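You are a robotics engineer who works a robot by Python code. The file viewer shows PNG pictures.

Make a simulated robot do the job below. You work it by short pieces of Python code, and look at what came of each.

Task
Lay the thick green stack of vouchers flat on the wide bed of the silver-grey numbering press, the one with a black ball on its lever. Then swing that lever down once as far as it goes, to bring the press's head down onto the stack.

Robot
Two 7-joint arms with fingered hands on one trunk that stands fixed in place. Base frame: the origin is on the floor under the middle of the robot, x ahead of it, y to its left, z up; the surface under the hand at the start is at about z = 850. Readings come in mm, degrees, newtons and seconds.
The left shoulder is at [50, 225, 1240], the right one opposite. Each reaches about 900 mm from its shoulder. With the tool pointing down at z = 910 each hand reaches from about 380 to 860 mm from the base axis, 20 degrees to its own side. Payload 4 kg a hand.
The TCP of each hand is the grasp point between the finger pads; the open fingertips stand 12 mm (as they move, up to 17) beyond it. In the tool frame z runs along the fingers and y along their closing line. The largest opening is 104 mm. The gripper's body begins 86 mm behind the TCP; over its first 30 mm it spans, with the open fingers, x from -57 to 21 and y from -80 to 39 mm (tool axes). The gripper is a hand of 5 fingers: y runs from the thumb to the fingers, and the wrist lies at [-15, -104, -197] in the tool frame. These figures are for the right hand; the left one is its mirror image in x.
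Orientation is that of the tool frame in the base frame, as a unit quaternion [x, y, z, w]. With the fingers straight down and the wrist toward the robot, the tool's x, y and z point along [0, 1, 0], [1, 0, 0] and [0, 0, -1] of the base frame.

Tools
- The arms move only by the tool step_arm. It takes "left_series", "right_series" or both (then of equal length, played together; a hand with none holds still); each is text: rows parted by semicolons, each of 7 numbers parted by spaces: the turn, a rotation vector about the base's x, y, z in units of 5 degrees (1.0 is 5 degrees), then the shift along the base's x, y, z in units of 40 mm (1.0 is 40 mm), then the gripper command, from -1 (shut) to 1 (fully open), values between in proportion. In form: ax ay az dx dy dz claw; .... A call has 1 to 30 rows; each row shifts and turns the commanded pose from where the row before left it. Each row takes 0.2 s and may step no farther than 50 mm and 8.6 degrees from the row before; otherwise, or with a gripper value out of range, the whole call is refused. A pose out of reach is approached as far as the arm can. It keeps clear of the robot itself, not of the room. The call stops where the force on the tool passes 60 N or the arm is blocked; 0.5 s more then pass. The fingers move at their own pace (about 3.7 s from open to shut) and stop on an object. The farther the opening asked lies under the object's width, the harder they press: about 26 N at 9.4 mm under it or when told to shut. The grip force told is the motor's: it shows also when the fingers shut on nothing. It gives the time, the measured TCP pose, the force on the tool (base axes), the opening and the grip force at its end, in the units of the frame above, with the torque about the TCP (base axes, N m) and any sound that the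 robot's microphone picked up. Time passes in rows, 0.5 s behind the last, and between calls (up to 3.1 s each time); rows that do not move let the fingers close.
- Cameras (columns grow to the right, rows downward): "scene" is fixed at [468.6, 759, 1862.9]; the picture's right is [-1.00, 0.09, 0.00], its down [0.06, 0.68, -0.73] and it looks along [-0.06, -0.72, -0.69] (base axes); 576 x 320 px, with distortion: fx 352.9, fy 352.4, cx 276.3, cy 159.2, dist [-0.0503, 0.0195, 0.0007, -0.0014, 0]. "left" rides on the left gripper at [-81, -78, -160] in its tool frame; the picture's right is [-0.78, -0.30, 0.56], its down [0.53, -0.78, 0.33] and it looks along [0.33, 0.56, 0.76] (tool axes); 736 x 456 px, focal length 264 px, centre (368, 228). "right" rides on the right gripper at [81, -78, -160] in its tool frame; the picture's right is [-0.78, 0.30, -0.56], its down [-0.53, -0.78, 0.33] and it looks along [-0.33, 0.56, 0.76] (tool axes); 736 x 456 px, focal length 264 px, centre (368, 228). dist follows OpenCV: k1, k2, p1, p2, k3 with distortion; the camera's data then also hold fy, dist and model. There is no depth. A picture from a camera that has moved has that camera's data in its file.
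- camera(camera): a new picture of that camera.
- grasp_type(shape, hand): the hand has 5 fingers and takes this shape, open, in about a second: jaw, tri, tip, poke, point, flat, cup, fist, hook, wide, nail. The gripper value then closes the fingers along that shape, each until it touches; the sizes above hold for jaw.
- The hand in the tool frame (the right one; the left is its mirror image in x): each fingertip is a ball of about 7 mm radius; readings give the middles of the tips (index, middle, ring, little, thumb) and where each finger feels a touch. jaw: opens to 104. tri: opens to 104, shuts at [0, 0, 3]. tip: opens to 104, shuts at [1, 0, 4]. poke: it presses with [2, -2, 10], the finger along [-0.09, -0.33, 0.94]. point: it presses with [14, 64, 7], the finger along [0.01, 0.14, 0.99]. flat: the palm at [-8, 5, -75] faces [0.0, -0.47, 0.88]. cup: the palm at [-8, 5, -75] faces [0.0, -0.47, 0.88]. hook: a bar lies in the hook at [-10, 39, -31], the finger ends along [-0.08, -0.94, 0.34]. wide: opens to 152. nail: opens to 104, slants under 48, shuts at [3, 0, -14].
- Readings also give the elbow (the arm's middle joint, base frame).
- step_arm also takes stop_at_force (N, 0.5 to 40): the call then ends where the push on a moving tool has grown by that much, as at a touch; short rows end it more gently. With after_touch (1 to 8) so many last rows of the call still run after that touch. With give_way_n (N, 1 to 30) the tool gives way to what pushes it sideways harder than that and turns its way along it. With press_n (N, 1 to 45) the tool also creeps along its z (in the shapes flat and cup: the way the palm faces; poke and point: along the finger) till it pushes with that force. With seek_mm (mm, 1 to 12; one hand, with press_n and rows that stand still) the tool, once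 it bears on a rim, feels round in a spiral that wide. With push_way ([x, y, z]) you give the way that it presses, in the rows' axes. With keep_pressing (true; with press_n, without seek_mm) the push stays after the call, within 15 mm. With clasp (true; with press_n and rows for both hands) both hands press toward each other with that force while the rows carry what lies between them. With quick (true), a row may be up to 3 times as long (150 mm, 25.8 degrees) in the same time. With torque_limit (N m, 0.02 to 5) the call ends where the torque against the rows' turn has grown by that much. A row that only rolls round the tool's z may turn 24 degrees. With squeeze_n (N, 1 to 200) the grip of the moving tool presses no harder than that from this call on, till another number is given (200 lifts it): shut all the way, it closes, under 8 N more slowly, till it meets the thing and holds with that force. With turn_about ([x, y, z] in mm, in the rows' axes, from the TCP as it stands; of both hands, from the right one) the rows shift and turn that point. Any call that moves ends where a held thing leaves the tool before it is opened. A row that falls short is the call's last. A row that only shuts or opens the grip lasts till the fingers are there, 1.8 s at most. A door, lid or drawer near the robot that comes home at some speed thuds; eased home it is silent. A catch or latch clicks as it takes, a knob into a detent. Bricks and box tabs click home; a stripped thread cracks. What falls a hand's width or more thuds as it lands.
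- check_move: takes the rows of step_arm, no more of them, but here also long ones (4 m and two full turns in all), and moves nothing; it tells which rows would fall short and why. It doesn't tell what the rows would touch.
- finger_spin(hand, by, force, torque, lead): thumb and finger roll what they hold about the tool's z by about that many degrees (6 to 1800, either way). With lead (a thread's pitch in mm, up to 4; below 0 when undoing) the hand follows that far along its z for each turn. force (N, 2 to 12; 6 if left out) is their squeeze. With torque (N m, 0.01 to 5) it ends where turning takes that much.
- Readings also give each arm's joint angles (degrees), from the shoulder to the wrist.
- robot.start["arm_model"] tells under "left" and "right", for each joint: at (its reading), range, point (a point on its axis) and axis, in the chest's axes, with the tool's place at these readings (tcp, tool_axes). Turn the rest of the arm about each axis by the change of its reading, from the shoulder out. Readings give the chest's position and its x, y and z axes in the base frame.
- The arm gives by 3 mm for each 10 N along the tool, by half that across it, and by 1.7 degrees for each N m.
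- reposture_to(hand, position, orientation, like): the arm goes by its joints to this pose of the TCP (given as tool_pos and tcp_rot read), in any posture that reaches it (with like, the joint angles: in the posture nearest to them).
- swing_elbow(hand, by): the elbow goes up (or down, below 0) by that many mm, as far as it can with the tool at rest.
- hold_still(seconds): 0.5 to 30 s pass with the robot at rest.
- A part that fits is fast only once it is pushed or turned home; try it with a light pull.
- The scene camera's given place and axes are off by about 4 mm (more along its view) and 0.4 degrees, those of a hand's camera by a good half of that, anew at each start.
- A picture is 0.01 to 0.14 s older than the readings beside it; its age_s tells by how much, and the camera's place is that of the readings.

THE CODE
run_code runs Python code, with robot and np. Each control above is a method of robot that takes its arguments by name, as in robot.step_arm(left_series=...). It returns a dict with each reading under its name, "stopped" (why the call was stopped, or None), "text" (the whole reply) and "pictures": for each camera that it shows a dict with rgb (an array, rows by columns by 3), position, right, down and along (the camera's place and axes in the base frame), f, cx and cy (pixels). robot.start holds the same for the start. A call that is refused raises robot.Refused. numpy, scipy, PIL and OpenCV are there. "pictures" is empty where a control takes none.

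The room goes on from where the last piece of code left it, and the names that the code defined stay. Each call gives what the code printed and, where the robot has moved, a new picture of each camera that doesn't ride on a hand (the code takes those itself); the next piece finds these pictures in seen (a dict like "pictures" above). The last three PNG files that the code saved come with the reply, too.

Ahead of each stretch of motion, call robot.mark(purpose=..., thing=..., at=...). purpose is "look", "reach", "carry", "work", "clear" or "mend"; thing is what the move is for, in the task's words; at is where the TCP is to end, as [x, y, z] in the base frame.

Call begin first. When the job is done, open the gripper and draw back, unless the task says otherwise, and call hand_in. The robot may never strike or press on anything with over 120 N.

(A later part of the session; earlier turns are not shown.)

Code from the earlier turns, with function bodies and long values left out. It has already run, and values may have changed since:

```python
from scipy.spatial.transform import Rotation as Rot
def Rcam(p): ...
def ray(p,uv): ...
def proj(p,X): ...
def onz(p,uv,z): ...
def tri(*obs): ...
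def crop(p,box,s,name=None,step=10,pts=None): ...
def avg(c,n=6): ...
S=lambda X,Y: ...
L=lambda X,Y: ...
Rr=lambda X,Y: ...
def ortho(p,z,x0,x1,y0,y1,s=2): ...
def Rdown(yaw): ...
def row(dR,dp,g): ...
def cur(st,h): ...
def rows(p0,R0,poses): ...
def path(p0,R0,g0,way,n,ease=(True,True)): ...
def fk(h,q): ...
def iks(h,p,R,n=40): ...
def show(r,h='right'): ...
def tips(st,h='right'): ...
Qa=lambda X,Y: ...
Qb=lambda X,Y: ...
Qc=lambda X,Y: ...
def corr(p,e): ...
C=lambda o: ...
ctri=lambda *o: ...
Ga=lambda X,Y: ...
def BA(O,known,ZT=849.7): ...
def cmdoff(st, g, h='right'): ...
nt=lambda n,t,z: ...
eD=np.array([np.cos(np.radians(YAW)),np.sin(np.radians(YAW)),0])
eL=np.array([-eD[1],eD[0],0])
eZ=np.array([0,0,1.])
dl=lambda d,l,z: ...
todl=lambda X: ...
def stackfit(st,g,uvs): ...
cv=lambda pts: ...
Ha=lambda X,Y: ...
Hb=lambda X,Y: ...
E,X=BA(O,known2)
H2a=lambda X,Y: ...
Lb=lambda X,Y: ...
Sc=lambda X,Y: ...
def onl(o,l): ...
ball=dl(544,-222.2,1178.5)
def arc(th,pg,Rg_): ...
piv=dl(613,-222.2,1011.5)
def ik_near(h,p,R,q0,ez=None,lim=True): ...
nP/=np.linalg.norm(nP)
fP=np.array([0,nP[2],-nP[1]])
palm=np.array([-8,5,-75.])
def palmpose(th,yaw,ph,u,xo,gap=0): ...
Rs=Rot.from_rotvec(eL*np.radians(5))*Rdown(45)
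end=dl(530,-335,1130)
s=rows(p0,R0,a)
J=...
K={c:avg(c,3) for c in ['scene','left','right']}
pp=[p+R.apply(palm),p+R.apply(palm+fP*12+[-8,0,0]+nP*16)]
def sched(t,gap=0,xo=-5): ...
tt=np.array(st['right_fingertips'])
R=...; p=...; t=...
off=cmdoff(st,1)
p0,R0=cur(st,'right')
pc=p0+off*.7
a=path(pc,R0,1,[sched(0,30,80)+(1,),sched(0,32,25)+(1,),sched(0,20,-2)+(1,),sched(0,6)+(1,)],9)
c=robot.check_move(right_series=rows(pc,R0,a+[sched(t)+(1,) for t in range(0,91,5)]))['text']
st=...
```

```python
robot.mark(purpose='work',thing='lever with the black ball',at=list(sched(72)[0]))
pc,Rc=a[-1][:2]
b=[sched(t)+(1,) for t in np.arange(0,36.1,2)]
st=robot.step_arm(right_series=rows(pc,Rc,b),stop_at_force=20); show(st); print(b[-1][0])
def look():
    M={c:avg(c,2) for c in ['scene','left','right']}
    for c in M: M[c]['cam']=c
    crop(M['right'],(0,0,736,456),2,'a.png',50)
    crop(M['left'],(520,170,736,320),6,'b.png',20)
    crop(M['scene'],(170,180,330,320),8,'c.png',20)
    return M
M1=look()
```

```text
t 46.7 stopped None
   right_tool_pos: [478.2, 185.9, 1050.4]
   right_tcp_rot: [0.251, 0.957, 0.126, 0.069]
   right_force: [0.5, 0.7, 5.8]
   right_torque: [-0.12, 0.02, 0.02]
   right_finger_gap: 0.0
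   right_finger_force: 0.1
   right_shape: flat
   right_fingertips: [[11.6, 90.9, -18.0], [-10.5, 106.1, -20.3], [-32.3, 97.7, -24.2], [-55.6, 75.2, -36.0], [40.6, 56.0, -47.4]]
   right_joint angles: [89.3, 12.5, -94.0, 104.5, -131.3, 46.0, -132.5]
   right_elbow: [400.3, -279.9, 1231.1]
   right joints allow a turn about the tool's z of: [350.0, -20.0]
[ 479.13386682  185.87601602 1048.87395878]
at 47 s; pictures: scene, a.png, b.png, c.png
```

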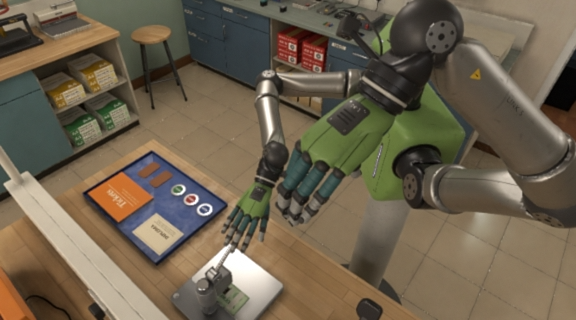

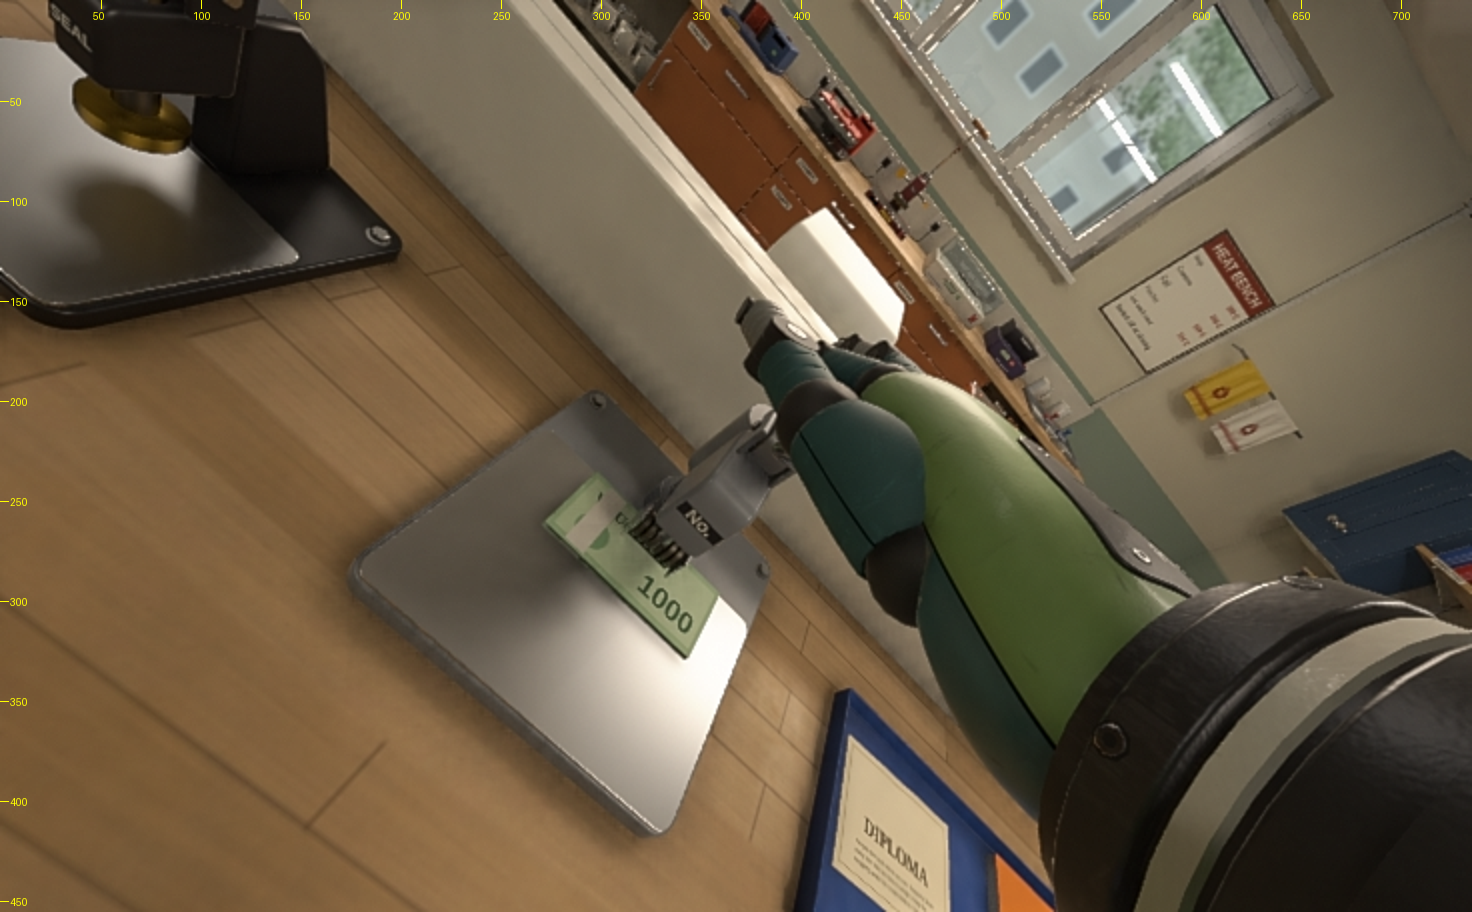

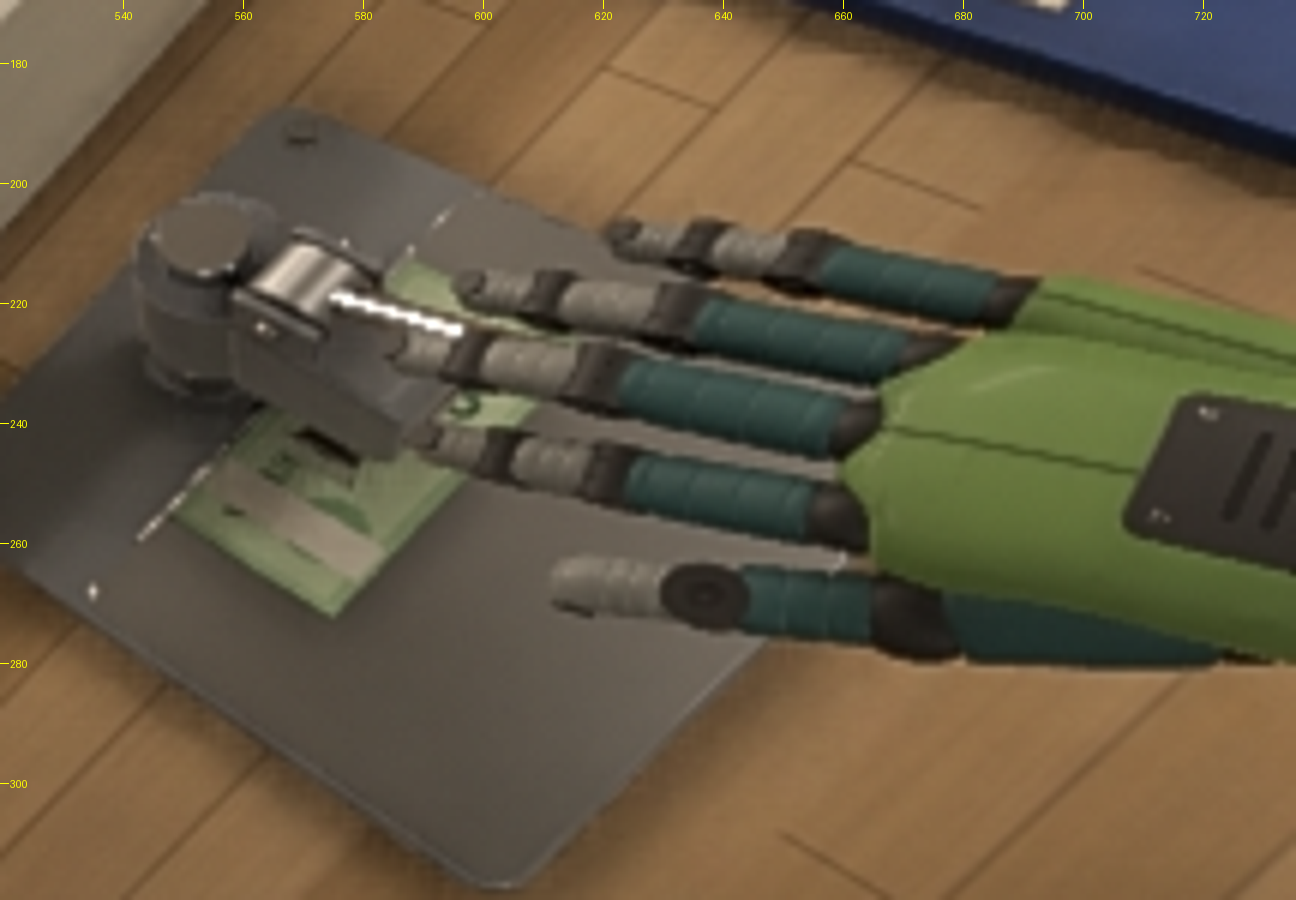

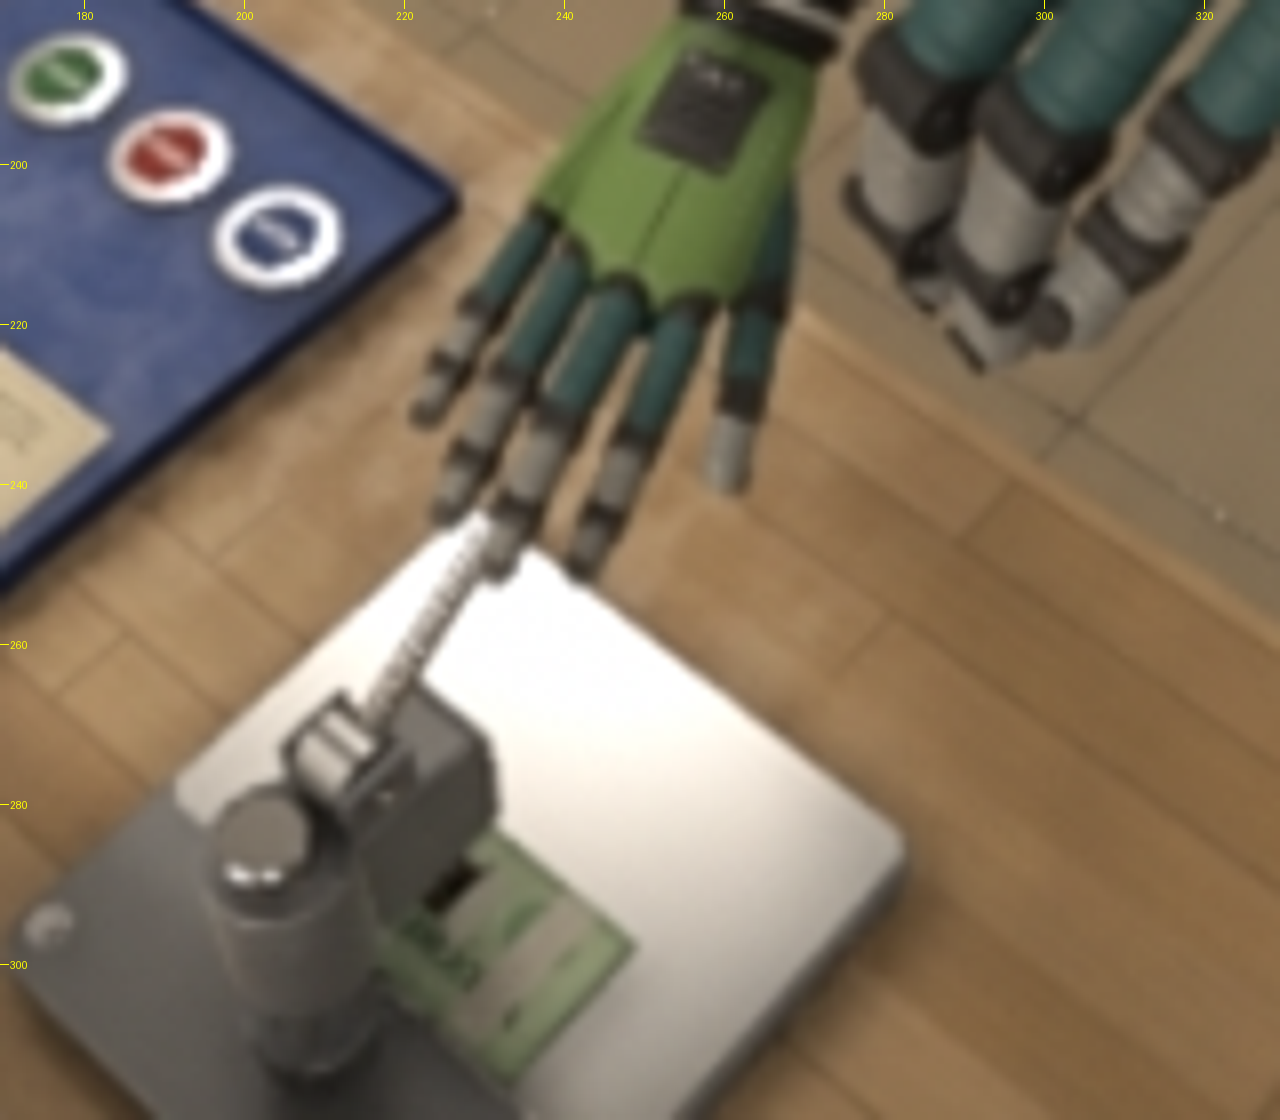

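```python
def headpic(M,name):
    g=corr(M['right'],E['right'])
    pts=[dl(576.7,l,z) for l in [-200.5,-245.2] for z in [905,895,885,875]]+[X[k] for k in ['lTL','lBL','lTR','lBR']]
    uv=proj(g,pts); c=uv.mean(0).astype(int)
    crop(M['right'],(c[0]-60,c[1]-50,c[0]+60,c[1]+50),11,name,10,pts=uv)
headpic(M1,'a.png')
print([onl((M1['scene'],(170+u/8-.5,180+v/8-.5)),-222) for u,v in [(375,712),(475,550)]])
```

```text
[array([ 597.4, -222. , 1023. ]), array([ 547. , -222. , 1057.9])]
at 47 s; pictures: a.png
```

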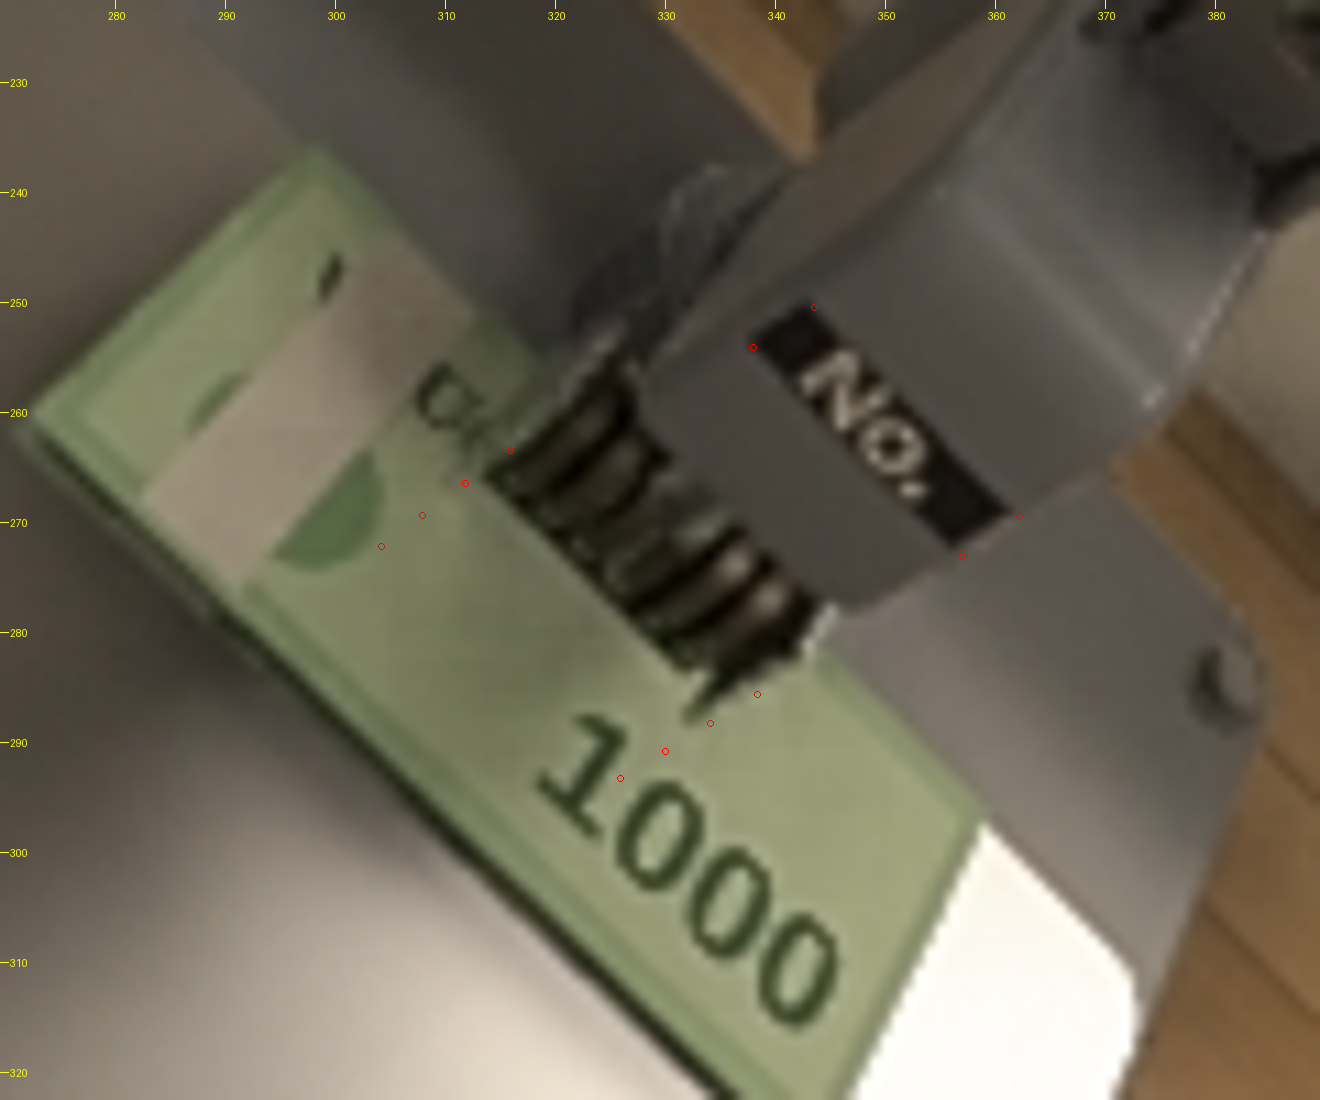

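```python
def mk(y1,p1):
    def sched(t,gap=0,xo=-5):
        yaw=np.interp(t,[0,36,84],[45,45+33*.48,y1]); ph=np.interp(t,[0,36,84],[-5,-5+45*.48,p1])
        return palmpose(t,yaw,ph,3+np.radians(t-ph-5)*16,xo,gap)
    return sched
tt=np.array(st['right_fingertips'])
pc,Rc=b[-1][:2]
for y1,p1 in [(80,40),(85,42),(85,48),(90,44),(90,50)]:
    f=mk(y1,p1); bb=[f(t)+(1,) for t in np.arange(38,96.1,2)]
    o=[]
    for t in [76,84,92]:
        p,R=f(t); c=arc(t-3,ball,R)[0]; v=(piv-c)/np.linalg.norm(piv-c); w=R.apply(tt)+p-c
        o.append(np.linalg.norm(w-np.outer(w@v,v),axis=1).min().round(0))
    print(y1,p1,o,todl(R.apply(nP)*100),robot.check_move(right_series=rows(pc,Rc,bb))['text'].split('\n')[0])
```

```text
80 40 [np.float64(15.0), np.float64(9.0), np.float64(2.0)] [ 27.  -26.8 -92.5] every row is in reach
85 42 [np.float64(17.0), np.float64(15.0), np.float64(8.0)] [ 32.  -30.  -89.8] every row is in reach
85 48 [np.float64(24.0), np.float64(22.0), np.float64(13.0)] [ 41.3 -30.  -86. ] right hand would fall short: row 28 (row 28: joint 5, 7 at its end (1 is at the shoulder); short by 8.0 mm and 1.0 degrees; another posture of the arm reaches the last pose)
90 44 [np.float64(21.0), np.float64(21.0), np.float64(15.0)] [ 37.1 -33.1 -86.8] every row is in reach
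90 50 [np.float64(28.0), np.float64(28.0), np.float64(19.0)] [ 46.  -33.1 -82.4] right hand would fall short: row 25 (row 25: joint 5, 7 at its end (1 is at the shoulder); short by 7.0 mm and 1.0 degrees; another posture of the arm reaches the last pose)
at 47 s; pictures: scene
```

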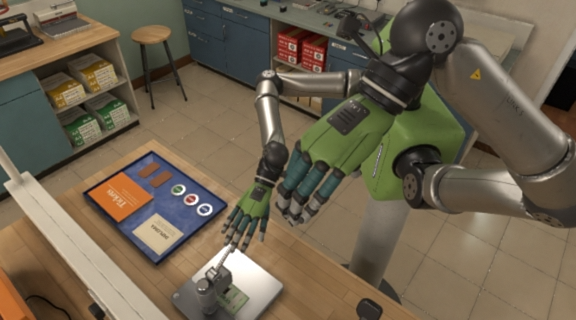

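```python
sched2=mk(85,45); ts=np.arange(38,92.1,2); bb=[sched2(t)+(1,) for t in ts]
robot.mark(purpose='work',thing='lever with the black ball',at=list(sched2(82)[0]))
st=robot.step_arm(right_series=rows(pc,Rc,bb),stop_at_force=20); show(st)
p,R=cur(st,'right'); tg=np.arange(36,96,.1); tnow=tg[np.argmin([np.linalg.norm(sched2(t)[0]-p) for t in tg])]; print(tnow,todl(p),todl(np.array(st['right_force'])))
M2=look(); headpic(M2,'b.png')
```

```text
t 50.5 stopped stopped in row 14 (right hand): the force on the tool changed by as much as was asked; the commanded pose now lies on the row's line, as far along as the tool got
   right_tool_pos: [467.5, 172.2, 994.7]
   right_tcp_rot: [0.136, 0.953, 0.221, 0.159]
   right_force: [0.2, -2.3, 6.9]
   right_torque: [-0.04, 0.07, 0.01]
   right_finger_gap: 0.0
   right_finger_force: 0.0
   right_shape: flat
   right_fingertips: [[11.4, 92.9, -21.6], [-10.5, 106.1, -20.3], [-32.3, 97.7, -24.2], [-55.6, 75.2, -36.0], [40.6, 56.0, -47.4]]
   right_joint angles: [74.7, 20.0, -94.9, 109.1, -157.8, 31.9, -137.8]
   right_elbow: [371.2, -329.0, 1150.0]
   right joints allow a turn about the tool's z of: [10.0, -100.0]
   heard: thud
   stopped in row 14 (right hand): the force on the tool changed by as much as was asked; the commanded pose now lies on the row's line, as far along as the tool got
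55.50000000000028 [ 450.9 -212.   994.7] [-1.5 -1.8  6.9]
at 50 s; pictures: scene, a.png, c.png, b.png
```

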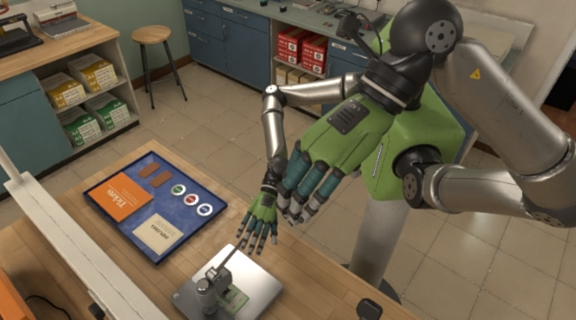

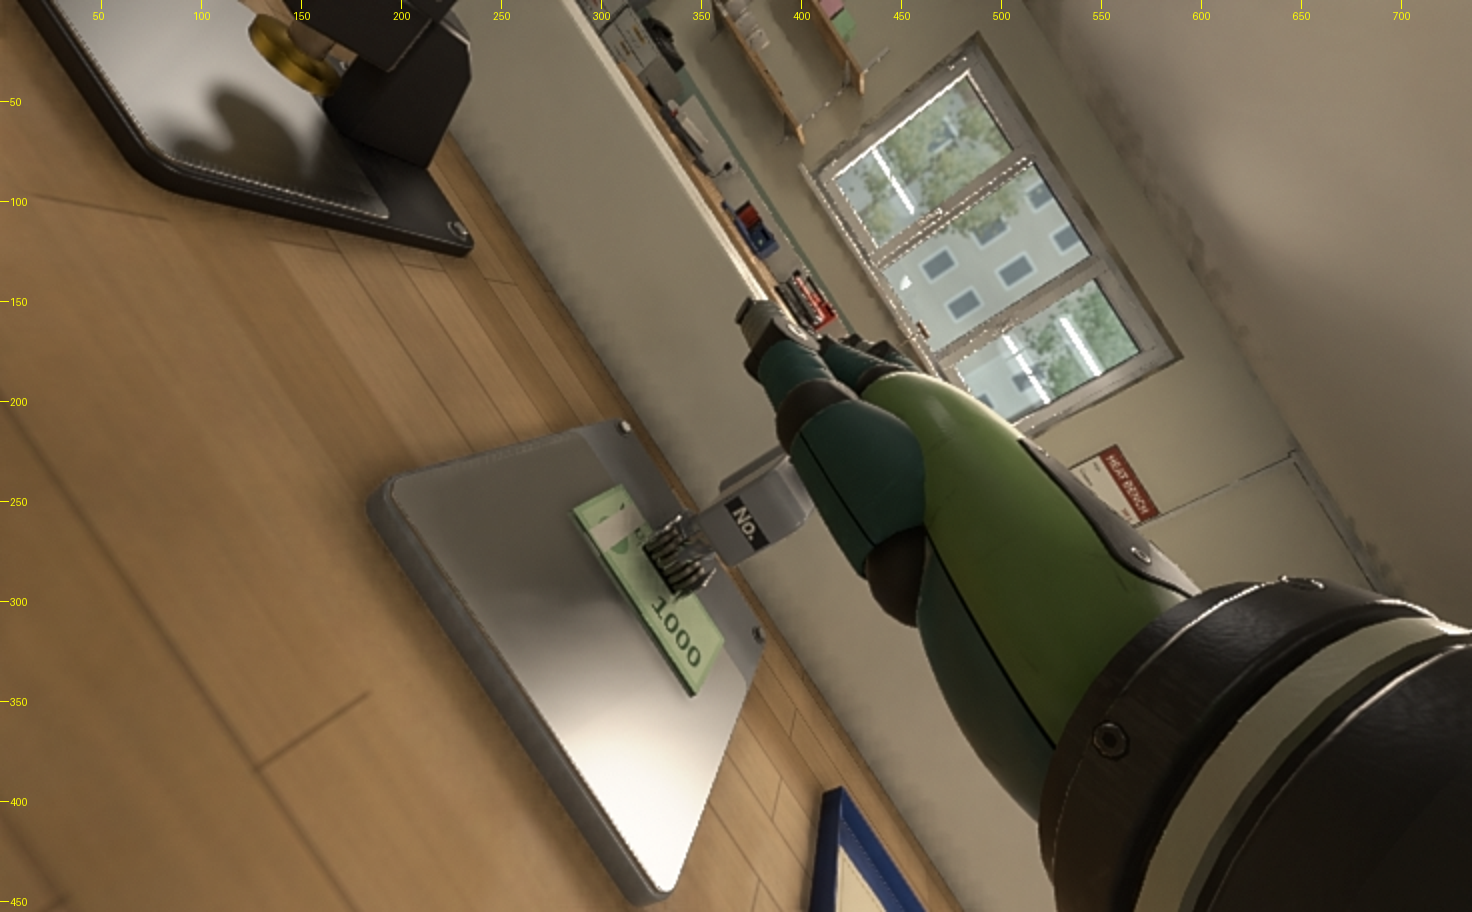

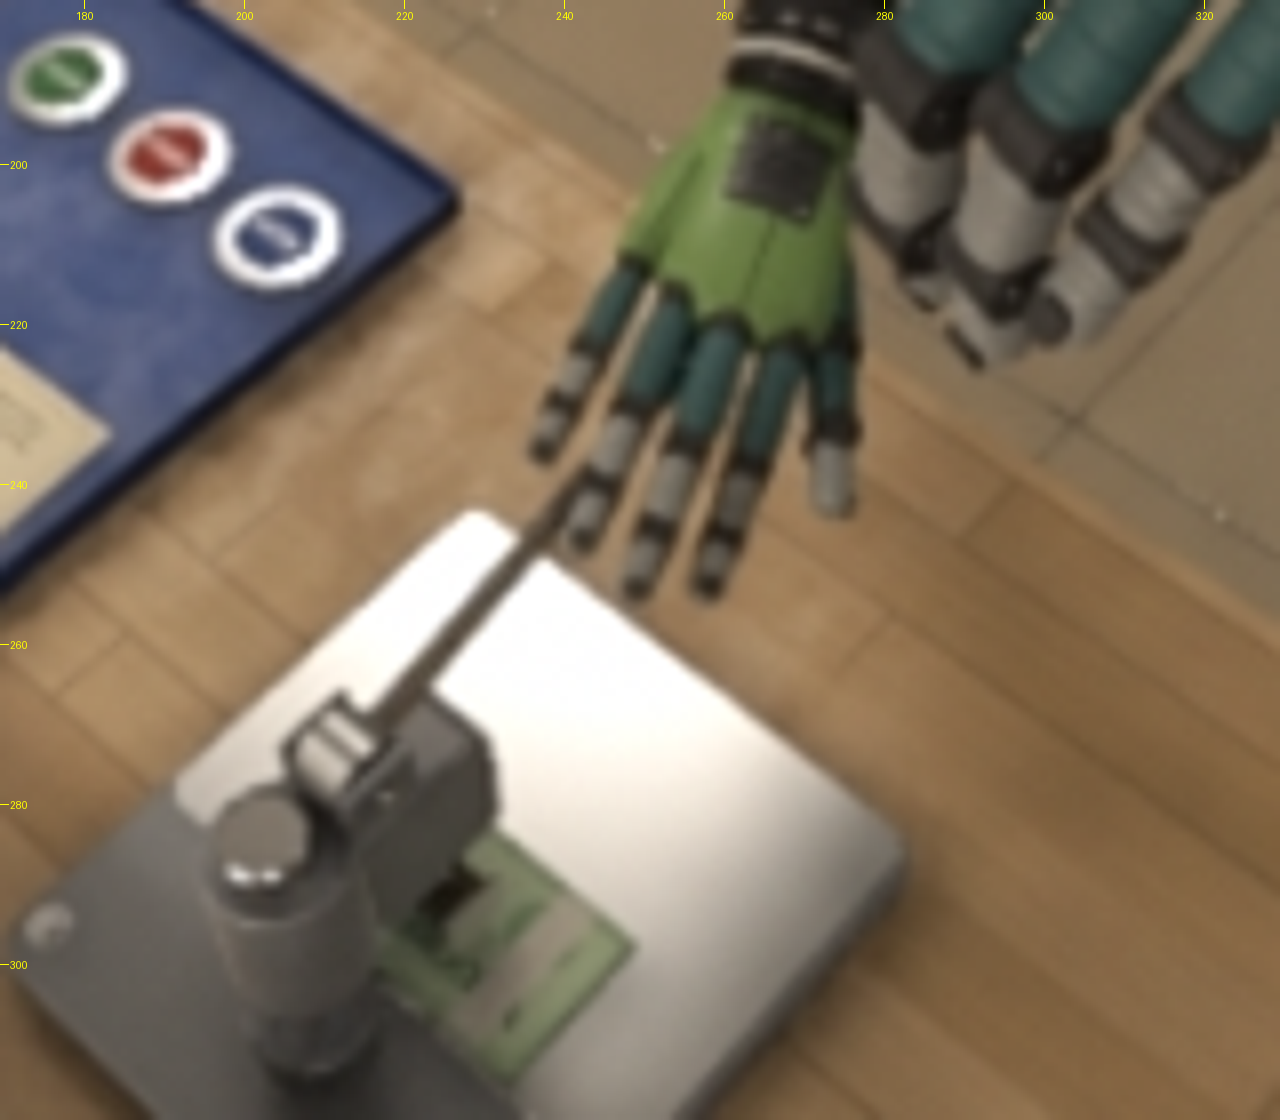

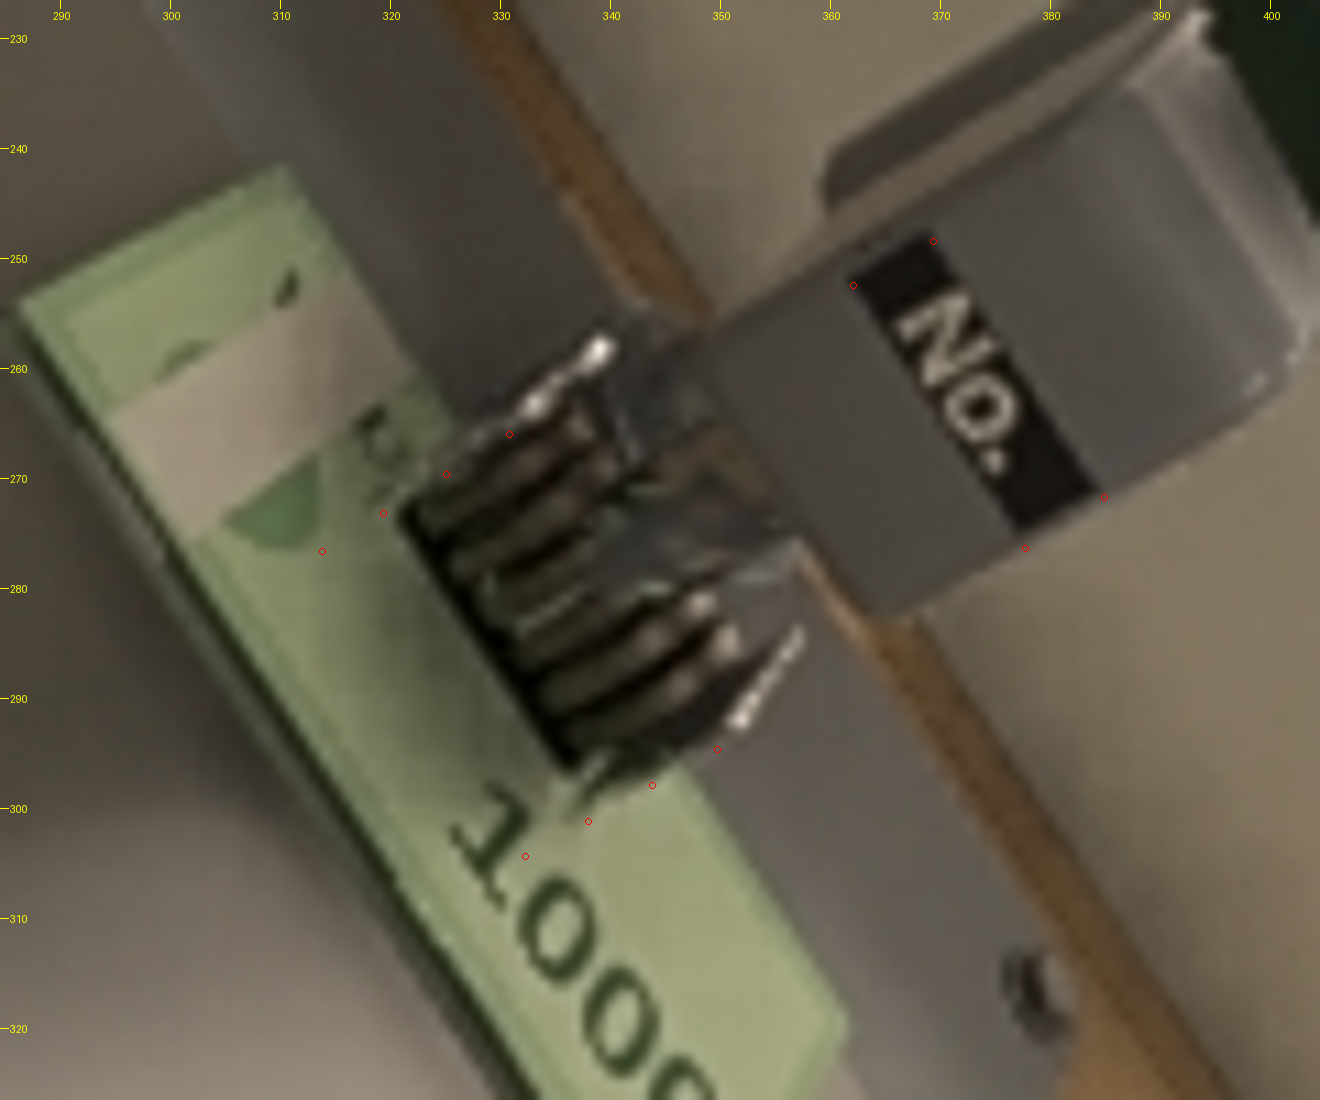

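```python
dR,r=ctri(Qc(835,686),Hb(1070,254)); print('die R',todl(dR),r)
dL,r=ctri(Qc(590,598),Hb(914,135)); print('die L',todl(dL),r)
g=corr(M2['right'],E['right'])
pts=[dl(576.7,l,z) for l in [-200.5,-245.2] for z in [905,895,885,875]]+[X[k] for k in ['lTL','lBL','lTR','lBR']]
c=proj(g,pts).mean(0).astype(int)
Z=lambda u,v:(c[0]-60+(u+7)/11-.5,c[1]-50+(v+10)/11-.5)
def ond(uv,d):
    p,v=ray(g,uv); return todl(p+v*(d-p@eD)/(v@eD))
print('die now',ond(Z(572,774),dR@eD),ond(Z(396,520),dR@eD),'plate',ond(Z(566,822),577))
print('stack corner',ond(Z(16,305),553.4),ond(Z(287,163),618.5),ond(Z(852,1025),618.5))
q=np.array([onl((M2['scene'],(170+u/8-.5,180+v/8-.5)),-222) for u,v in [(380,720),(570,492)]]); print(q,np.degrees(np.arctan2(613-q[1,0],q[1,2]-1011.5)))
M3=avg('right',8); crop(M3,(295,245,375,325),16,'a.png',5)
print(cmdoff(st,1))
```

```text
die R [ 585.  -241.7  902.7] [0.4, 0.4]
die L [ 578.9 -202.5  907.4] [1.1, 1.1]
die now [ 585.  -242.4  881.6] [ 585.  -204.2  880.8] plate [ 577.  -245.4  882.2]
stack corner [ 553.4 -158.   874.9] [ 618.5 -158.5  876.3] [ 618.5 -298.1  875.4]
[[ 596.3 -222.  1016.2]
 [ 503.7 -222.  1041.4]] 74.7005347272272
[ 0.64009058 -0.40080058 -4.22619625]
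at 50 s; pictures: scene, a.png
```

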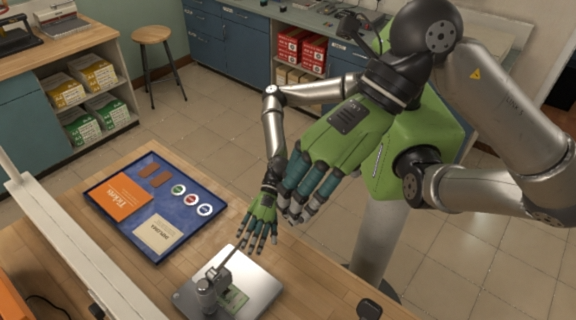

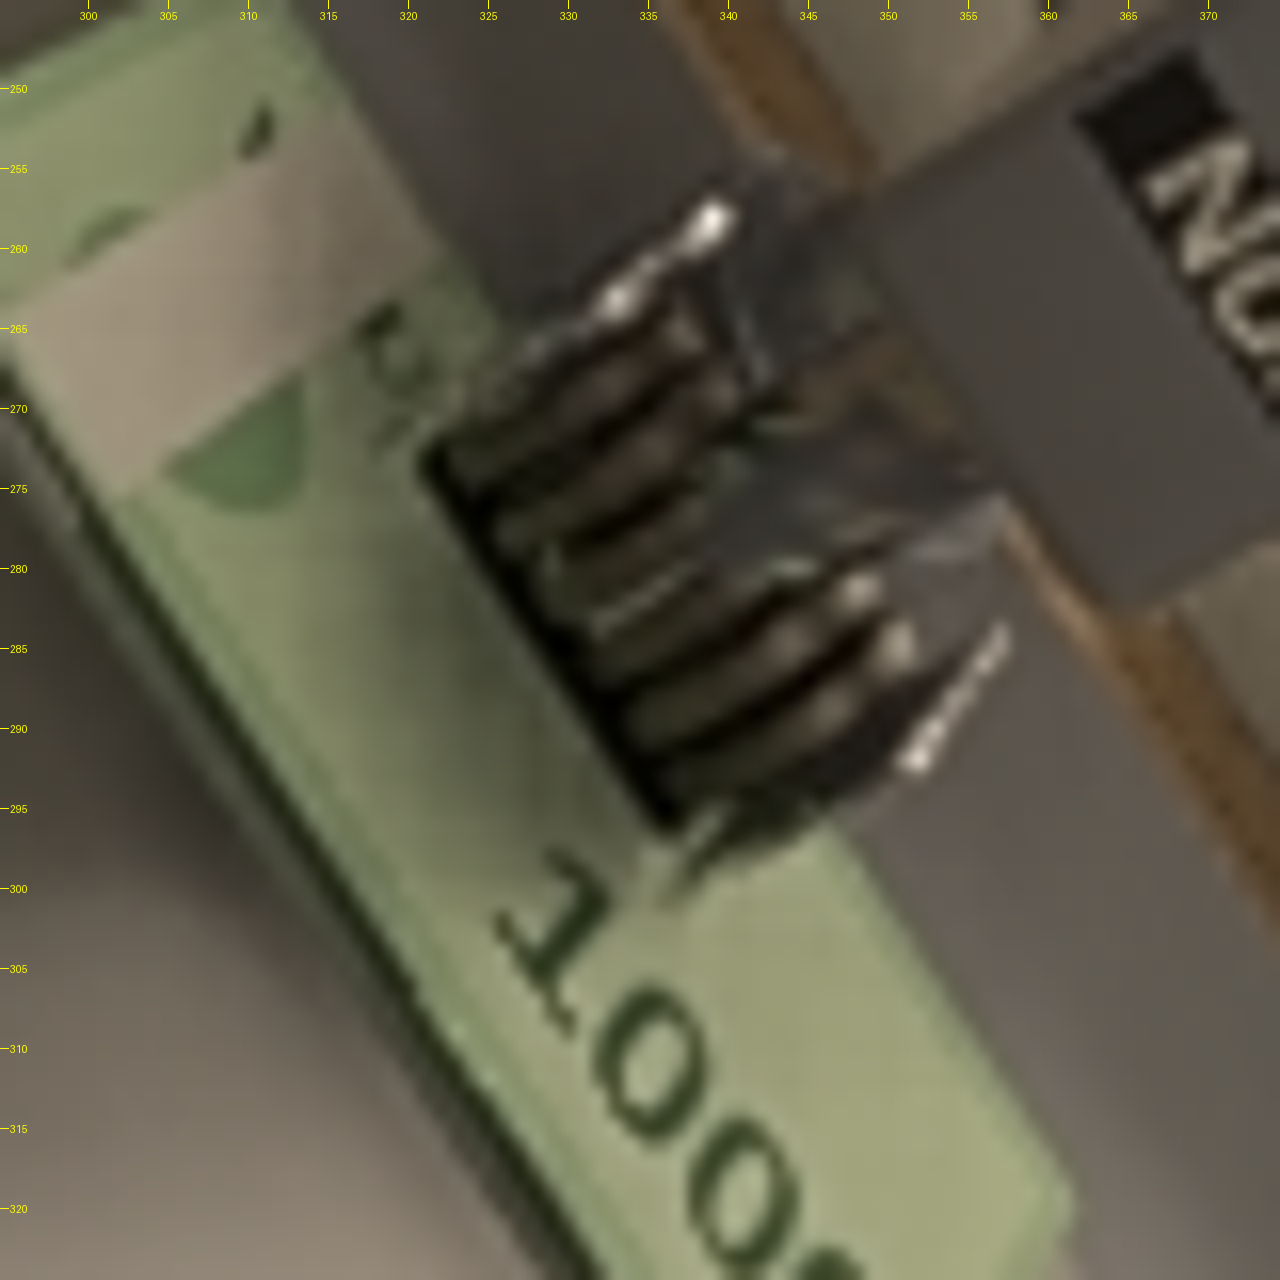

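```python
robot.mark(purpose='work',thing='lever with the black ball',at=list(sched2(64)[0]))
way=-0.13*eD-eZ; way/=np.linalg.norm(way)
st=robot.step_arm(right_series='; '.join(['0 0 0 0 0 0 1']*9),press_n=30,push_way=list(way),keep_pressing=True); show(st)
p,R=cur(st,'right'); print(todl(p),todl(np.array(st['right_force'])))
M4=look(); headpic(M4,'b.png')
```

```text
t 52.4 stopped None
   right_tool_pos: [465.7, 170.1, 989.2]
   right_tcp_rot: [0.132, 0.953, 0.221, 0.163]
   right_force: [2.2, -0.7, 29.9]
   right_mean force: [1.51, -1.01, 24.49]
   right_still pressing with: 30
   right_torque: [-0.58, 0.4, 0.05]
   right_finger_gap: 0.0
   right_finger_force: 0.1
   right_shape: flat
   right_fingertips: [[11.4, 92.9, -21.6], [-10.5, 106.1, -20.3], [-32.3, 97.7, -24.2], [-55.6, 75.2, -36.0], [40.6, 56.0, -47.4]]
   right_joint angles: [74.1, 20.3, -95.1, 109.3, -158.8, 31.7, -138.1]
   right_elbow: [370.2, -327.1, 1148.2]
   right joints allow a turn about the tool's z of: [10.0, -100.0]
[ 448.1 -212.2  989.2] [ 1.  -2.1 29.9]
at 52 s; pictures: scene, a.png, c.png, b.png
```

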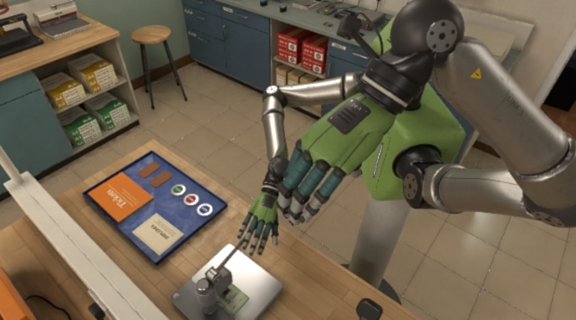

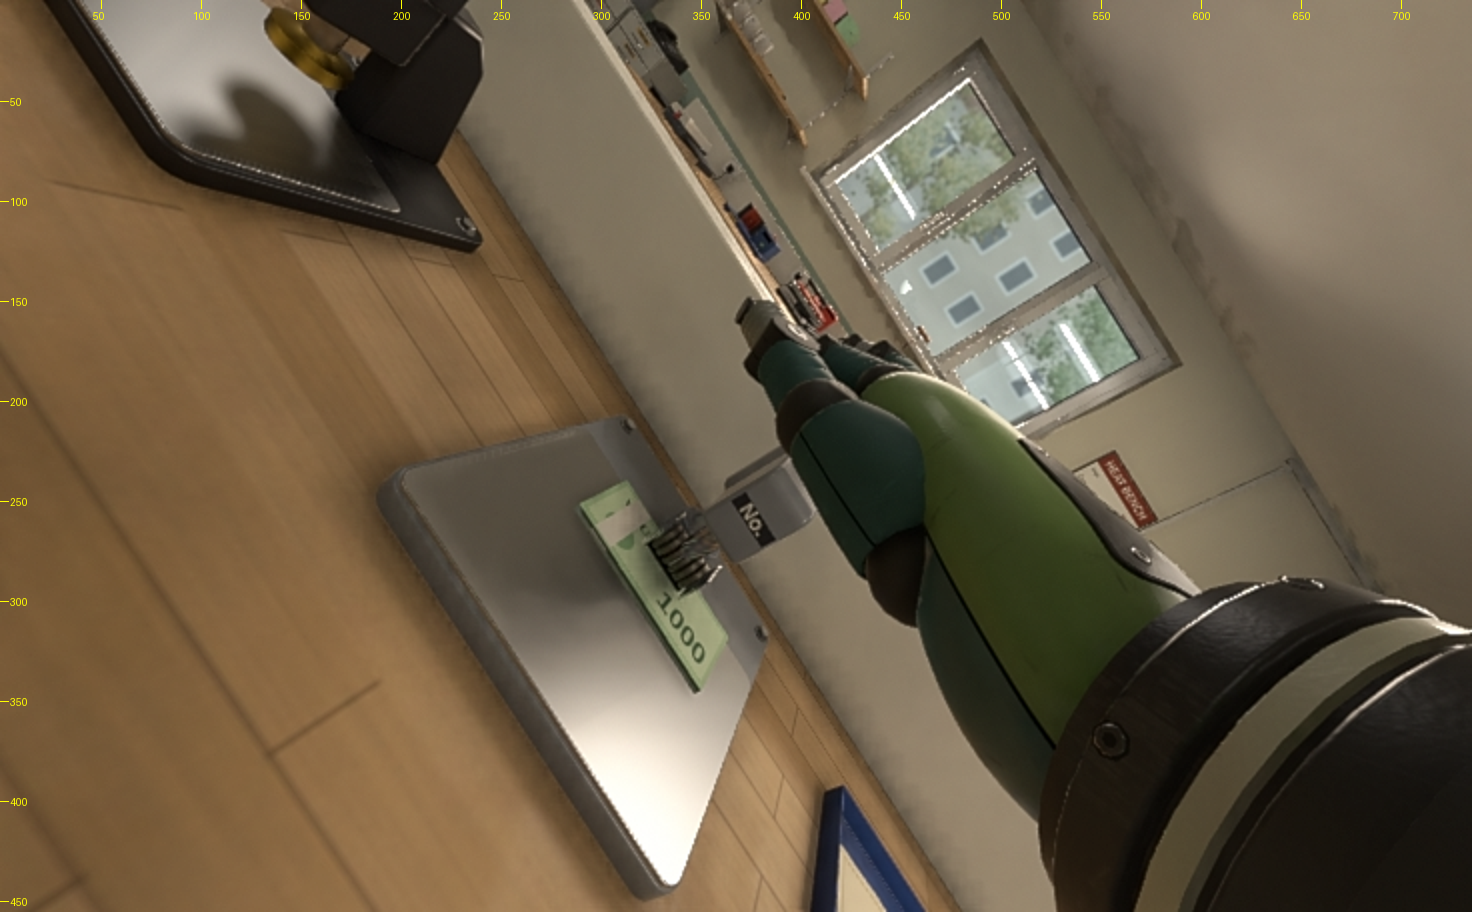

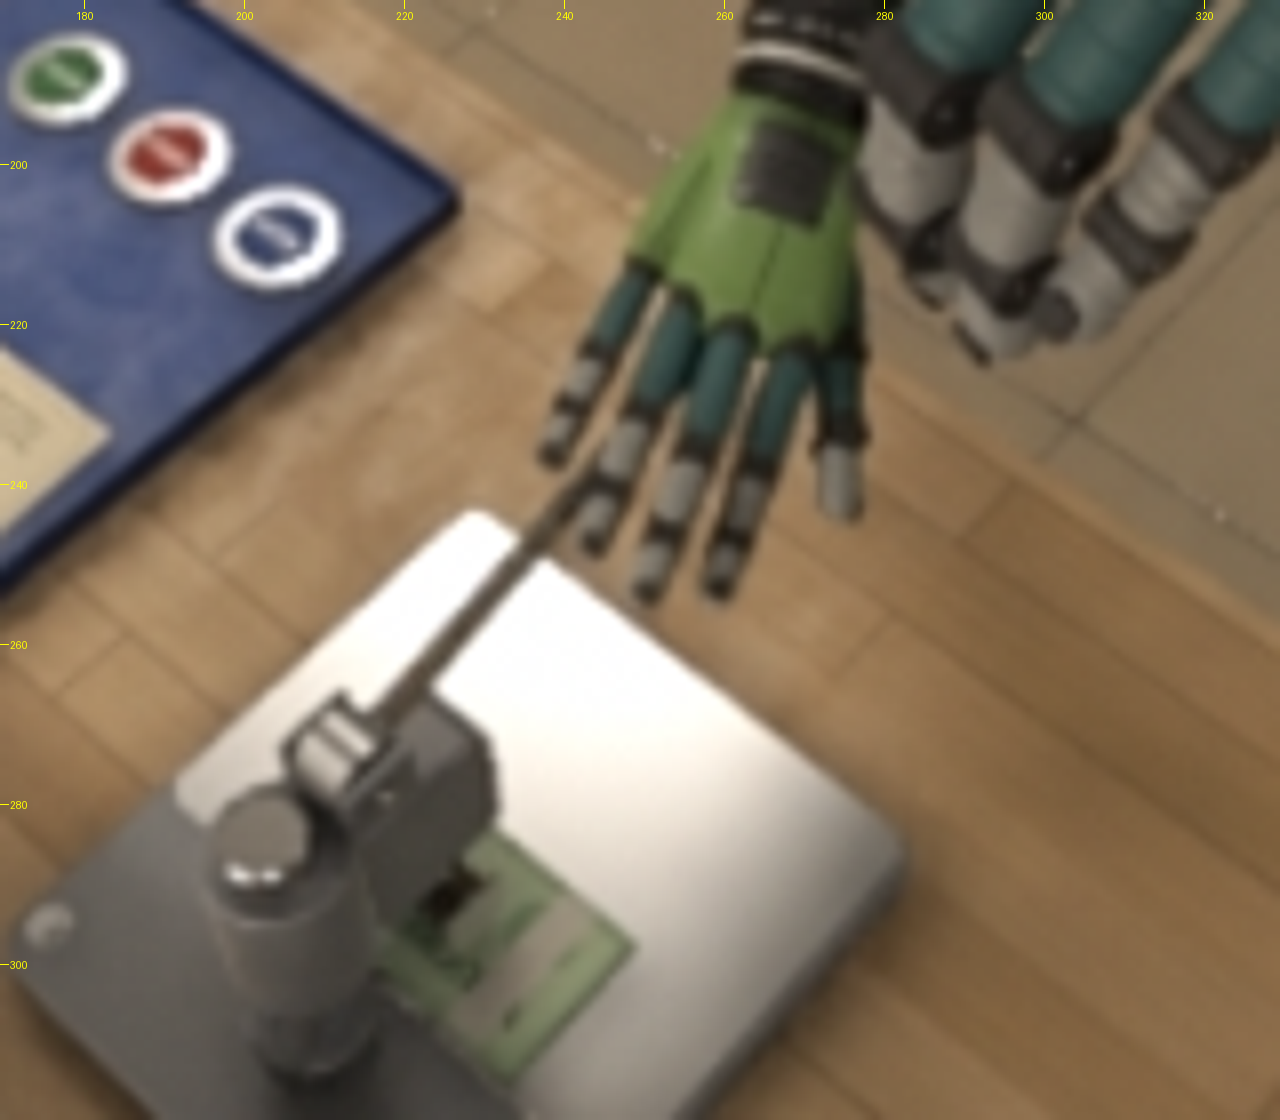

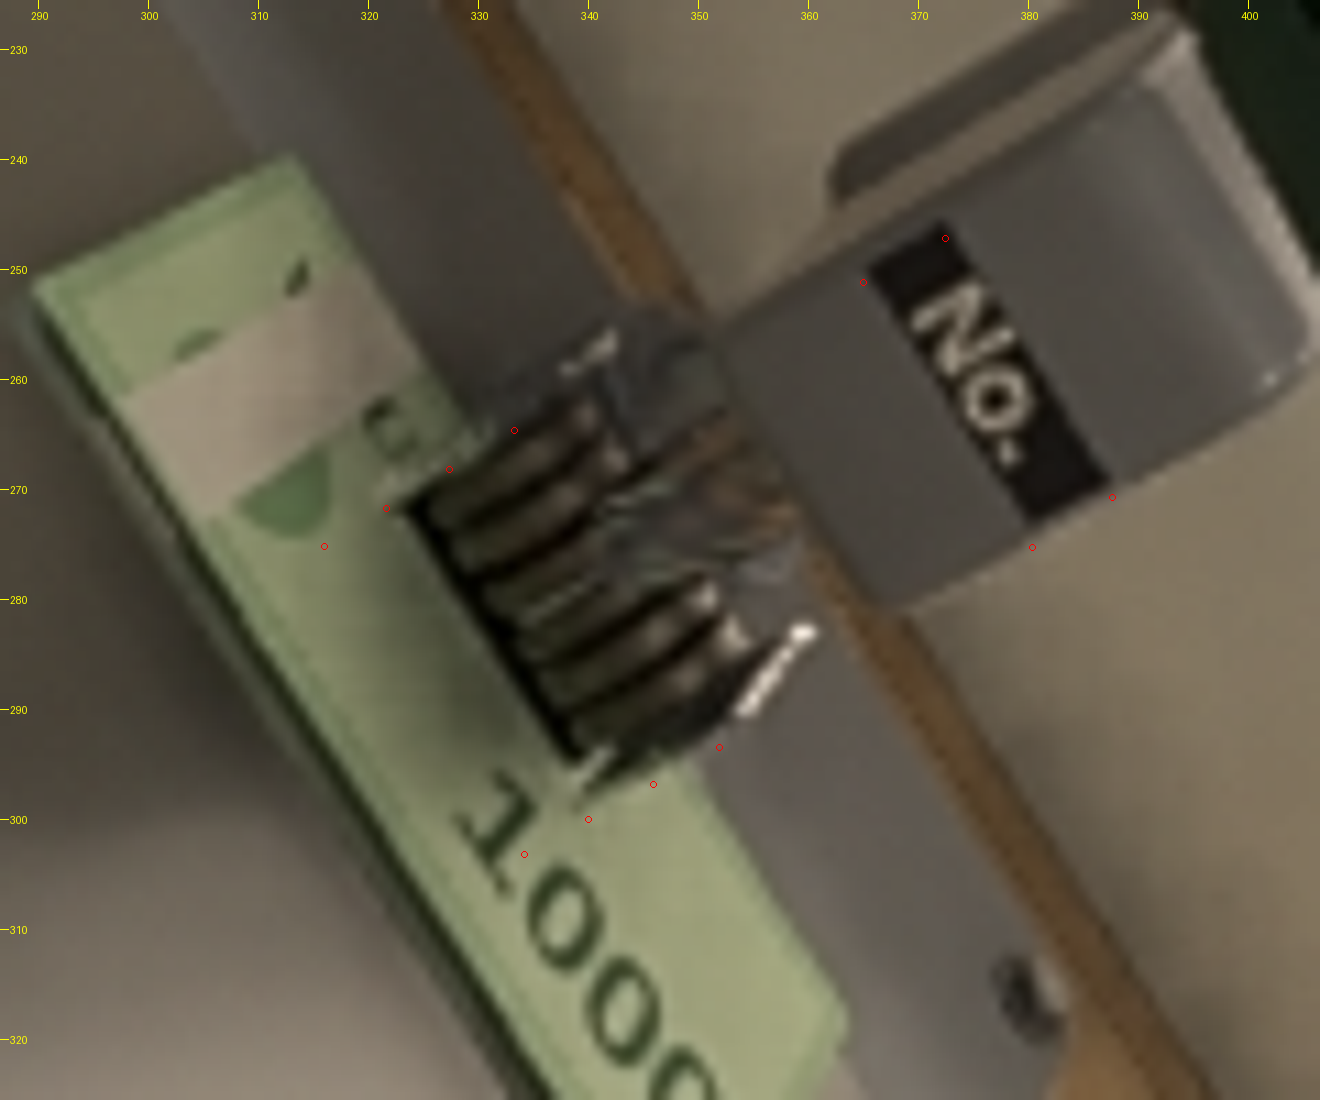

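```python
off=cmdoff(st,1); print(off)
p0,R0=cur(st,'right'); pc=p0+off; Rc=sched2(57)[1]
up=[sched2(t)+(1,) for t in [58,55,51,46,41,36,31,26,21,16,12,9,6.5,5,3.8,2.8,1.9,1,0]]
end=dl(400,-340,1200)
away=path(up[-1][0],up[-1][1],1,[sched2(0,30)+(1,),(dl(530,-235,1195),Rdown(45),1),(dl(480,-305,1205),Rdown(45),1),(end,Rdown(45),1)],11)
s=rows(pc,Rc,up+away); c=robot.check_move(right_series=s)['text']; print(c, s[:140])
if c.startswith('every'):
    robot.mark(purpose='clear',thing='lever with the black ball',at=list(end))
    st=robot.step_arm(right_series=s); show(st)
    F={c:avg(c,6) for c in ['scene','left','right']}
    crop(F['right'],(0,0,736,456),2,'a.png',50)
    crop(F['left'],(490,170,736,340),5,'b.png',20)
    u,v=proj(corr(F['right'],E['right']),dl(585,-226,875))[0].astype(int)
    crop(F['right'],(u-70,v-60,u+70,v+50),9,'c.png',20)
```

```text
[  1.86149919  -0.030964   -15.92328822]
every row is in reach
right fingertips at the last pose, as now bent (base frame): [[576.0, 121.0, 1225.0], [601.0, 116.0, 1225.0], [611.0, 96.0, 1229.0], [612.0, 63.0, 1241.0], [528.0, 114.0, 1249.0]] 0.0496 -0.1182 0.0878 0.0590 0.0710 0.3428 1.0000; -0.1508 0.3526 -0.2648 0.0040 0.0188 0.2211 1.0000; -0.2101 0.4610 -0.3599 0.0191 0.0379 
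t 58.9 stopped None
   right_tool_pos: [523.9, 47.7, 1201.2]
   right_tcp_rot: [0.362, 0.932, 0.018, 0.019]
   right_force: [0.2, -0.5, -0.1]
   right_torque: [0.0, 0.02, -0.01]
   right_finger_gap: 0.0
   right_finger_force: 0.0
   right_shape: flat
   right_fingertips: [[10.9, 93.9, -20.9], [-10.5, 106.1, -20.3], [-32.3, 97.7, -24.2], [-55.6, 75.2, -36.0], [40.6, 56.0, -47.4]]
   right_joint angles: [106.5, 25.1, -84.6, 99.8, -94.2, 65.5, -148.1]
   right_elbow: [362.9, -357.5, 1333.5]
   right joints allow a turn about the tool's z of: [150.0, -10.0]
at 59 s; pictures: scene, a.png, b.png, c.png
```

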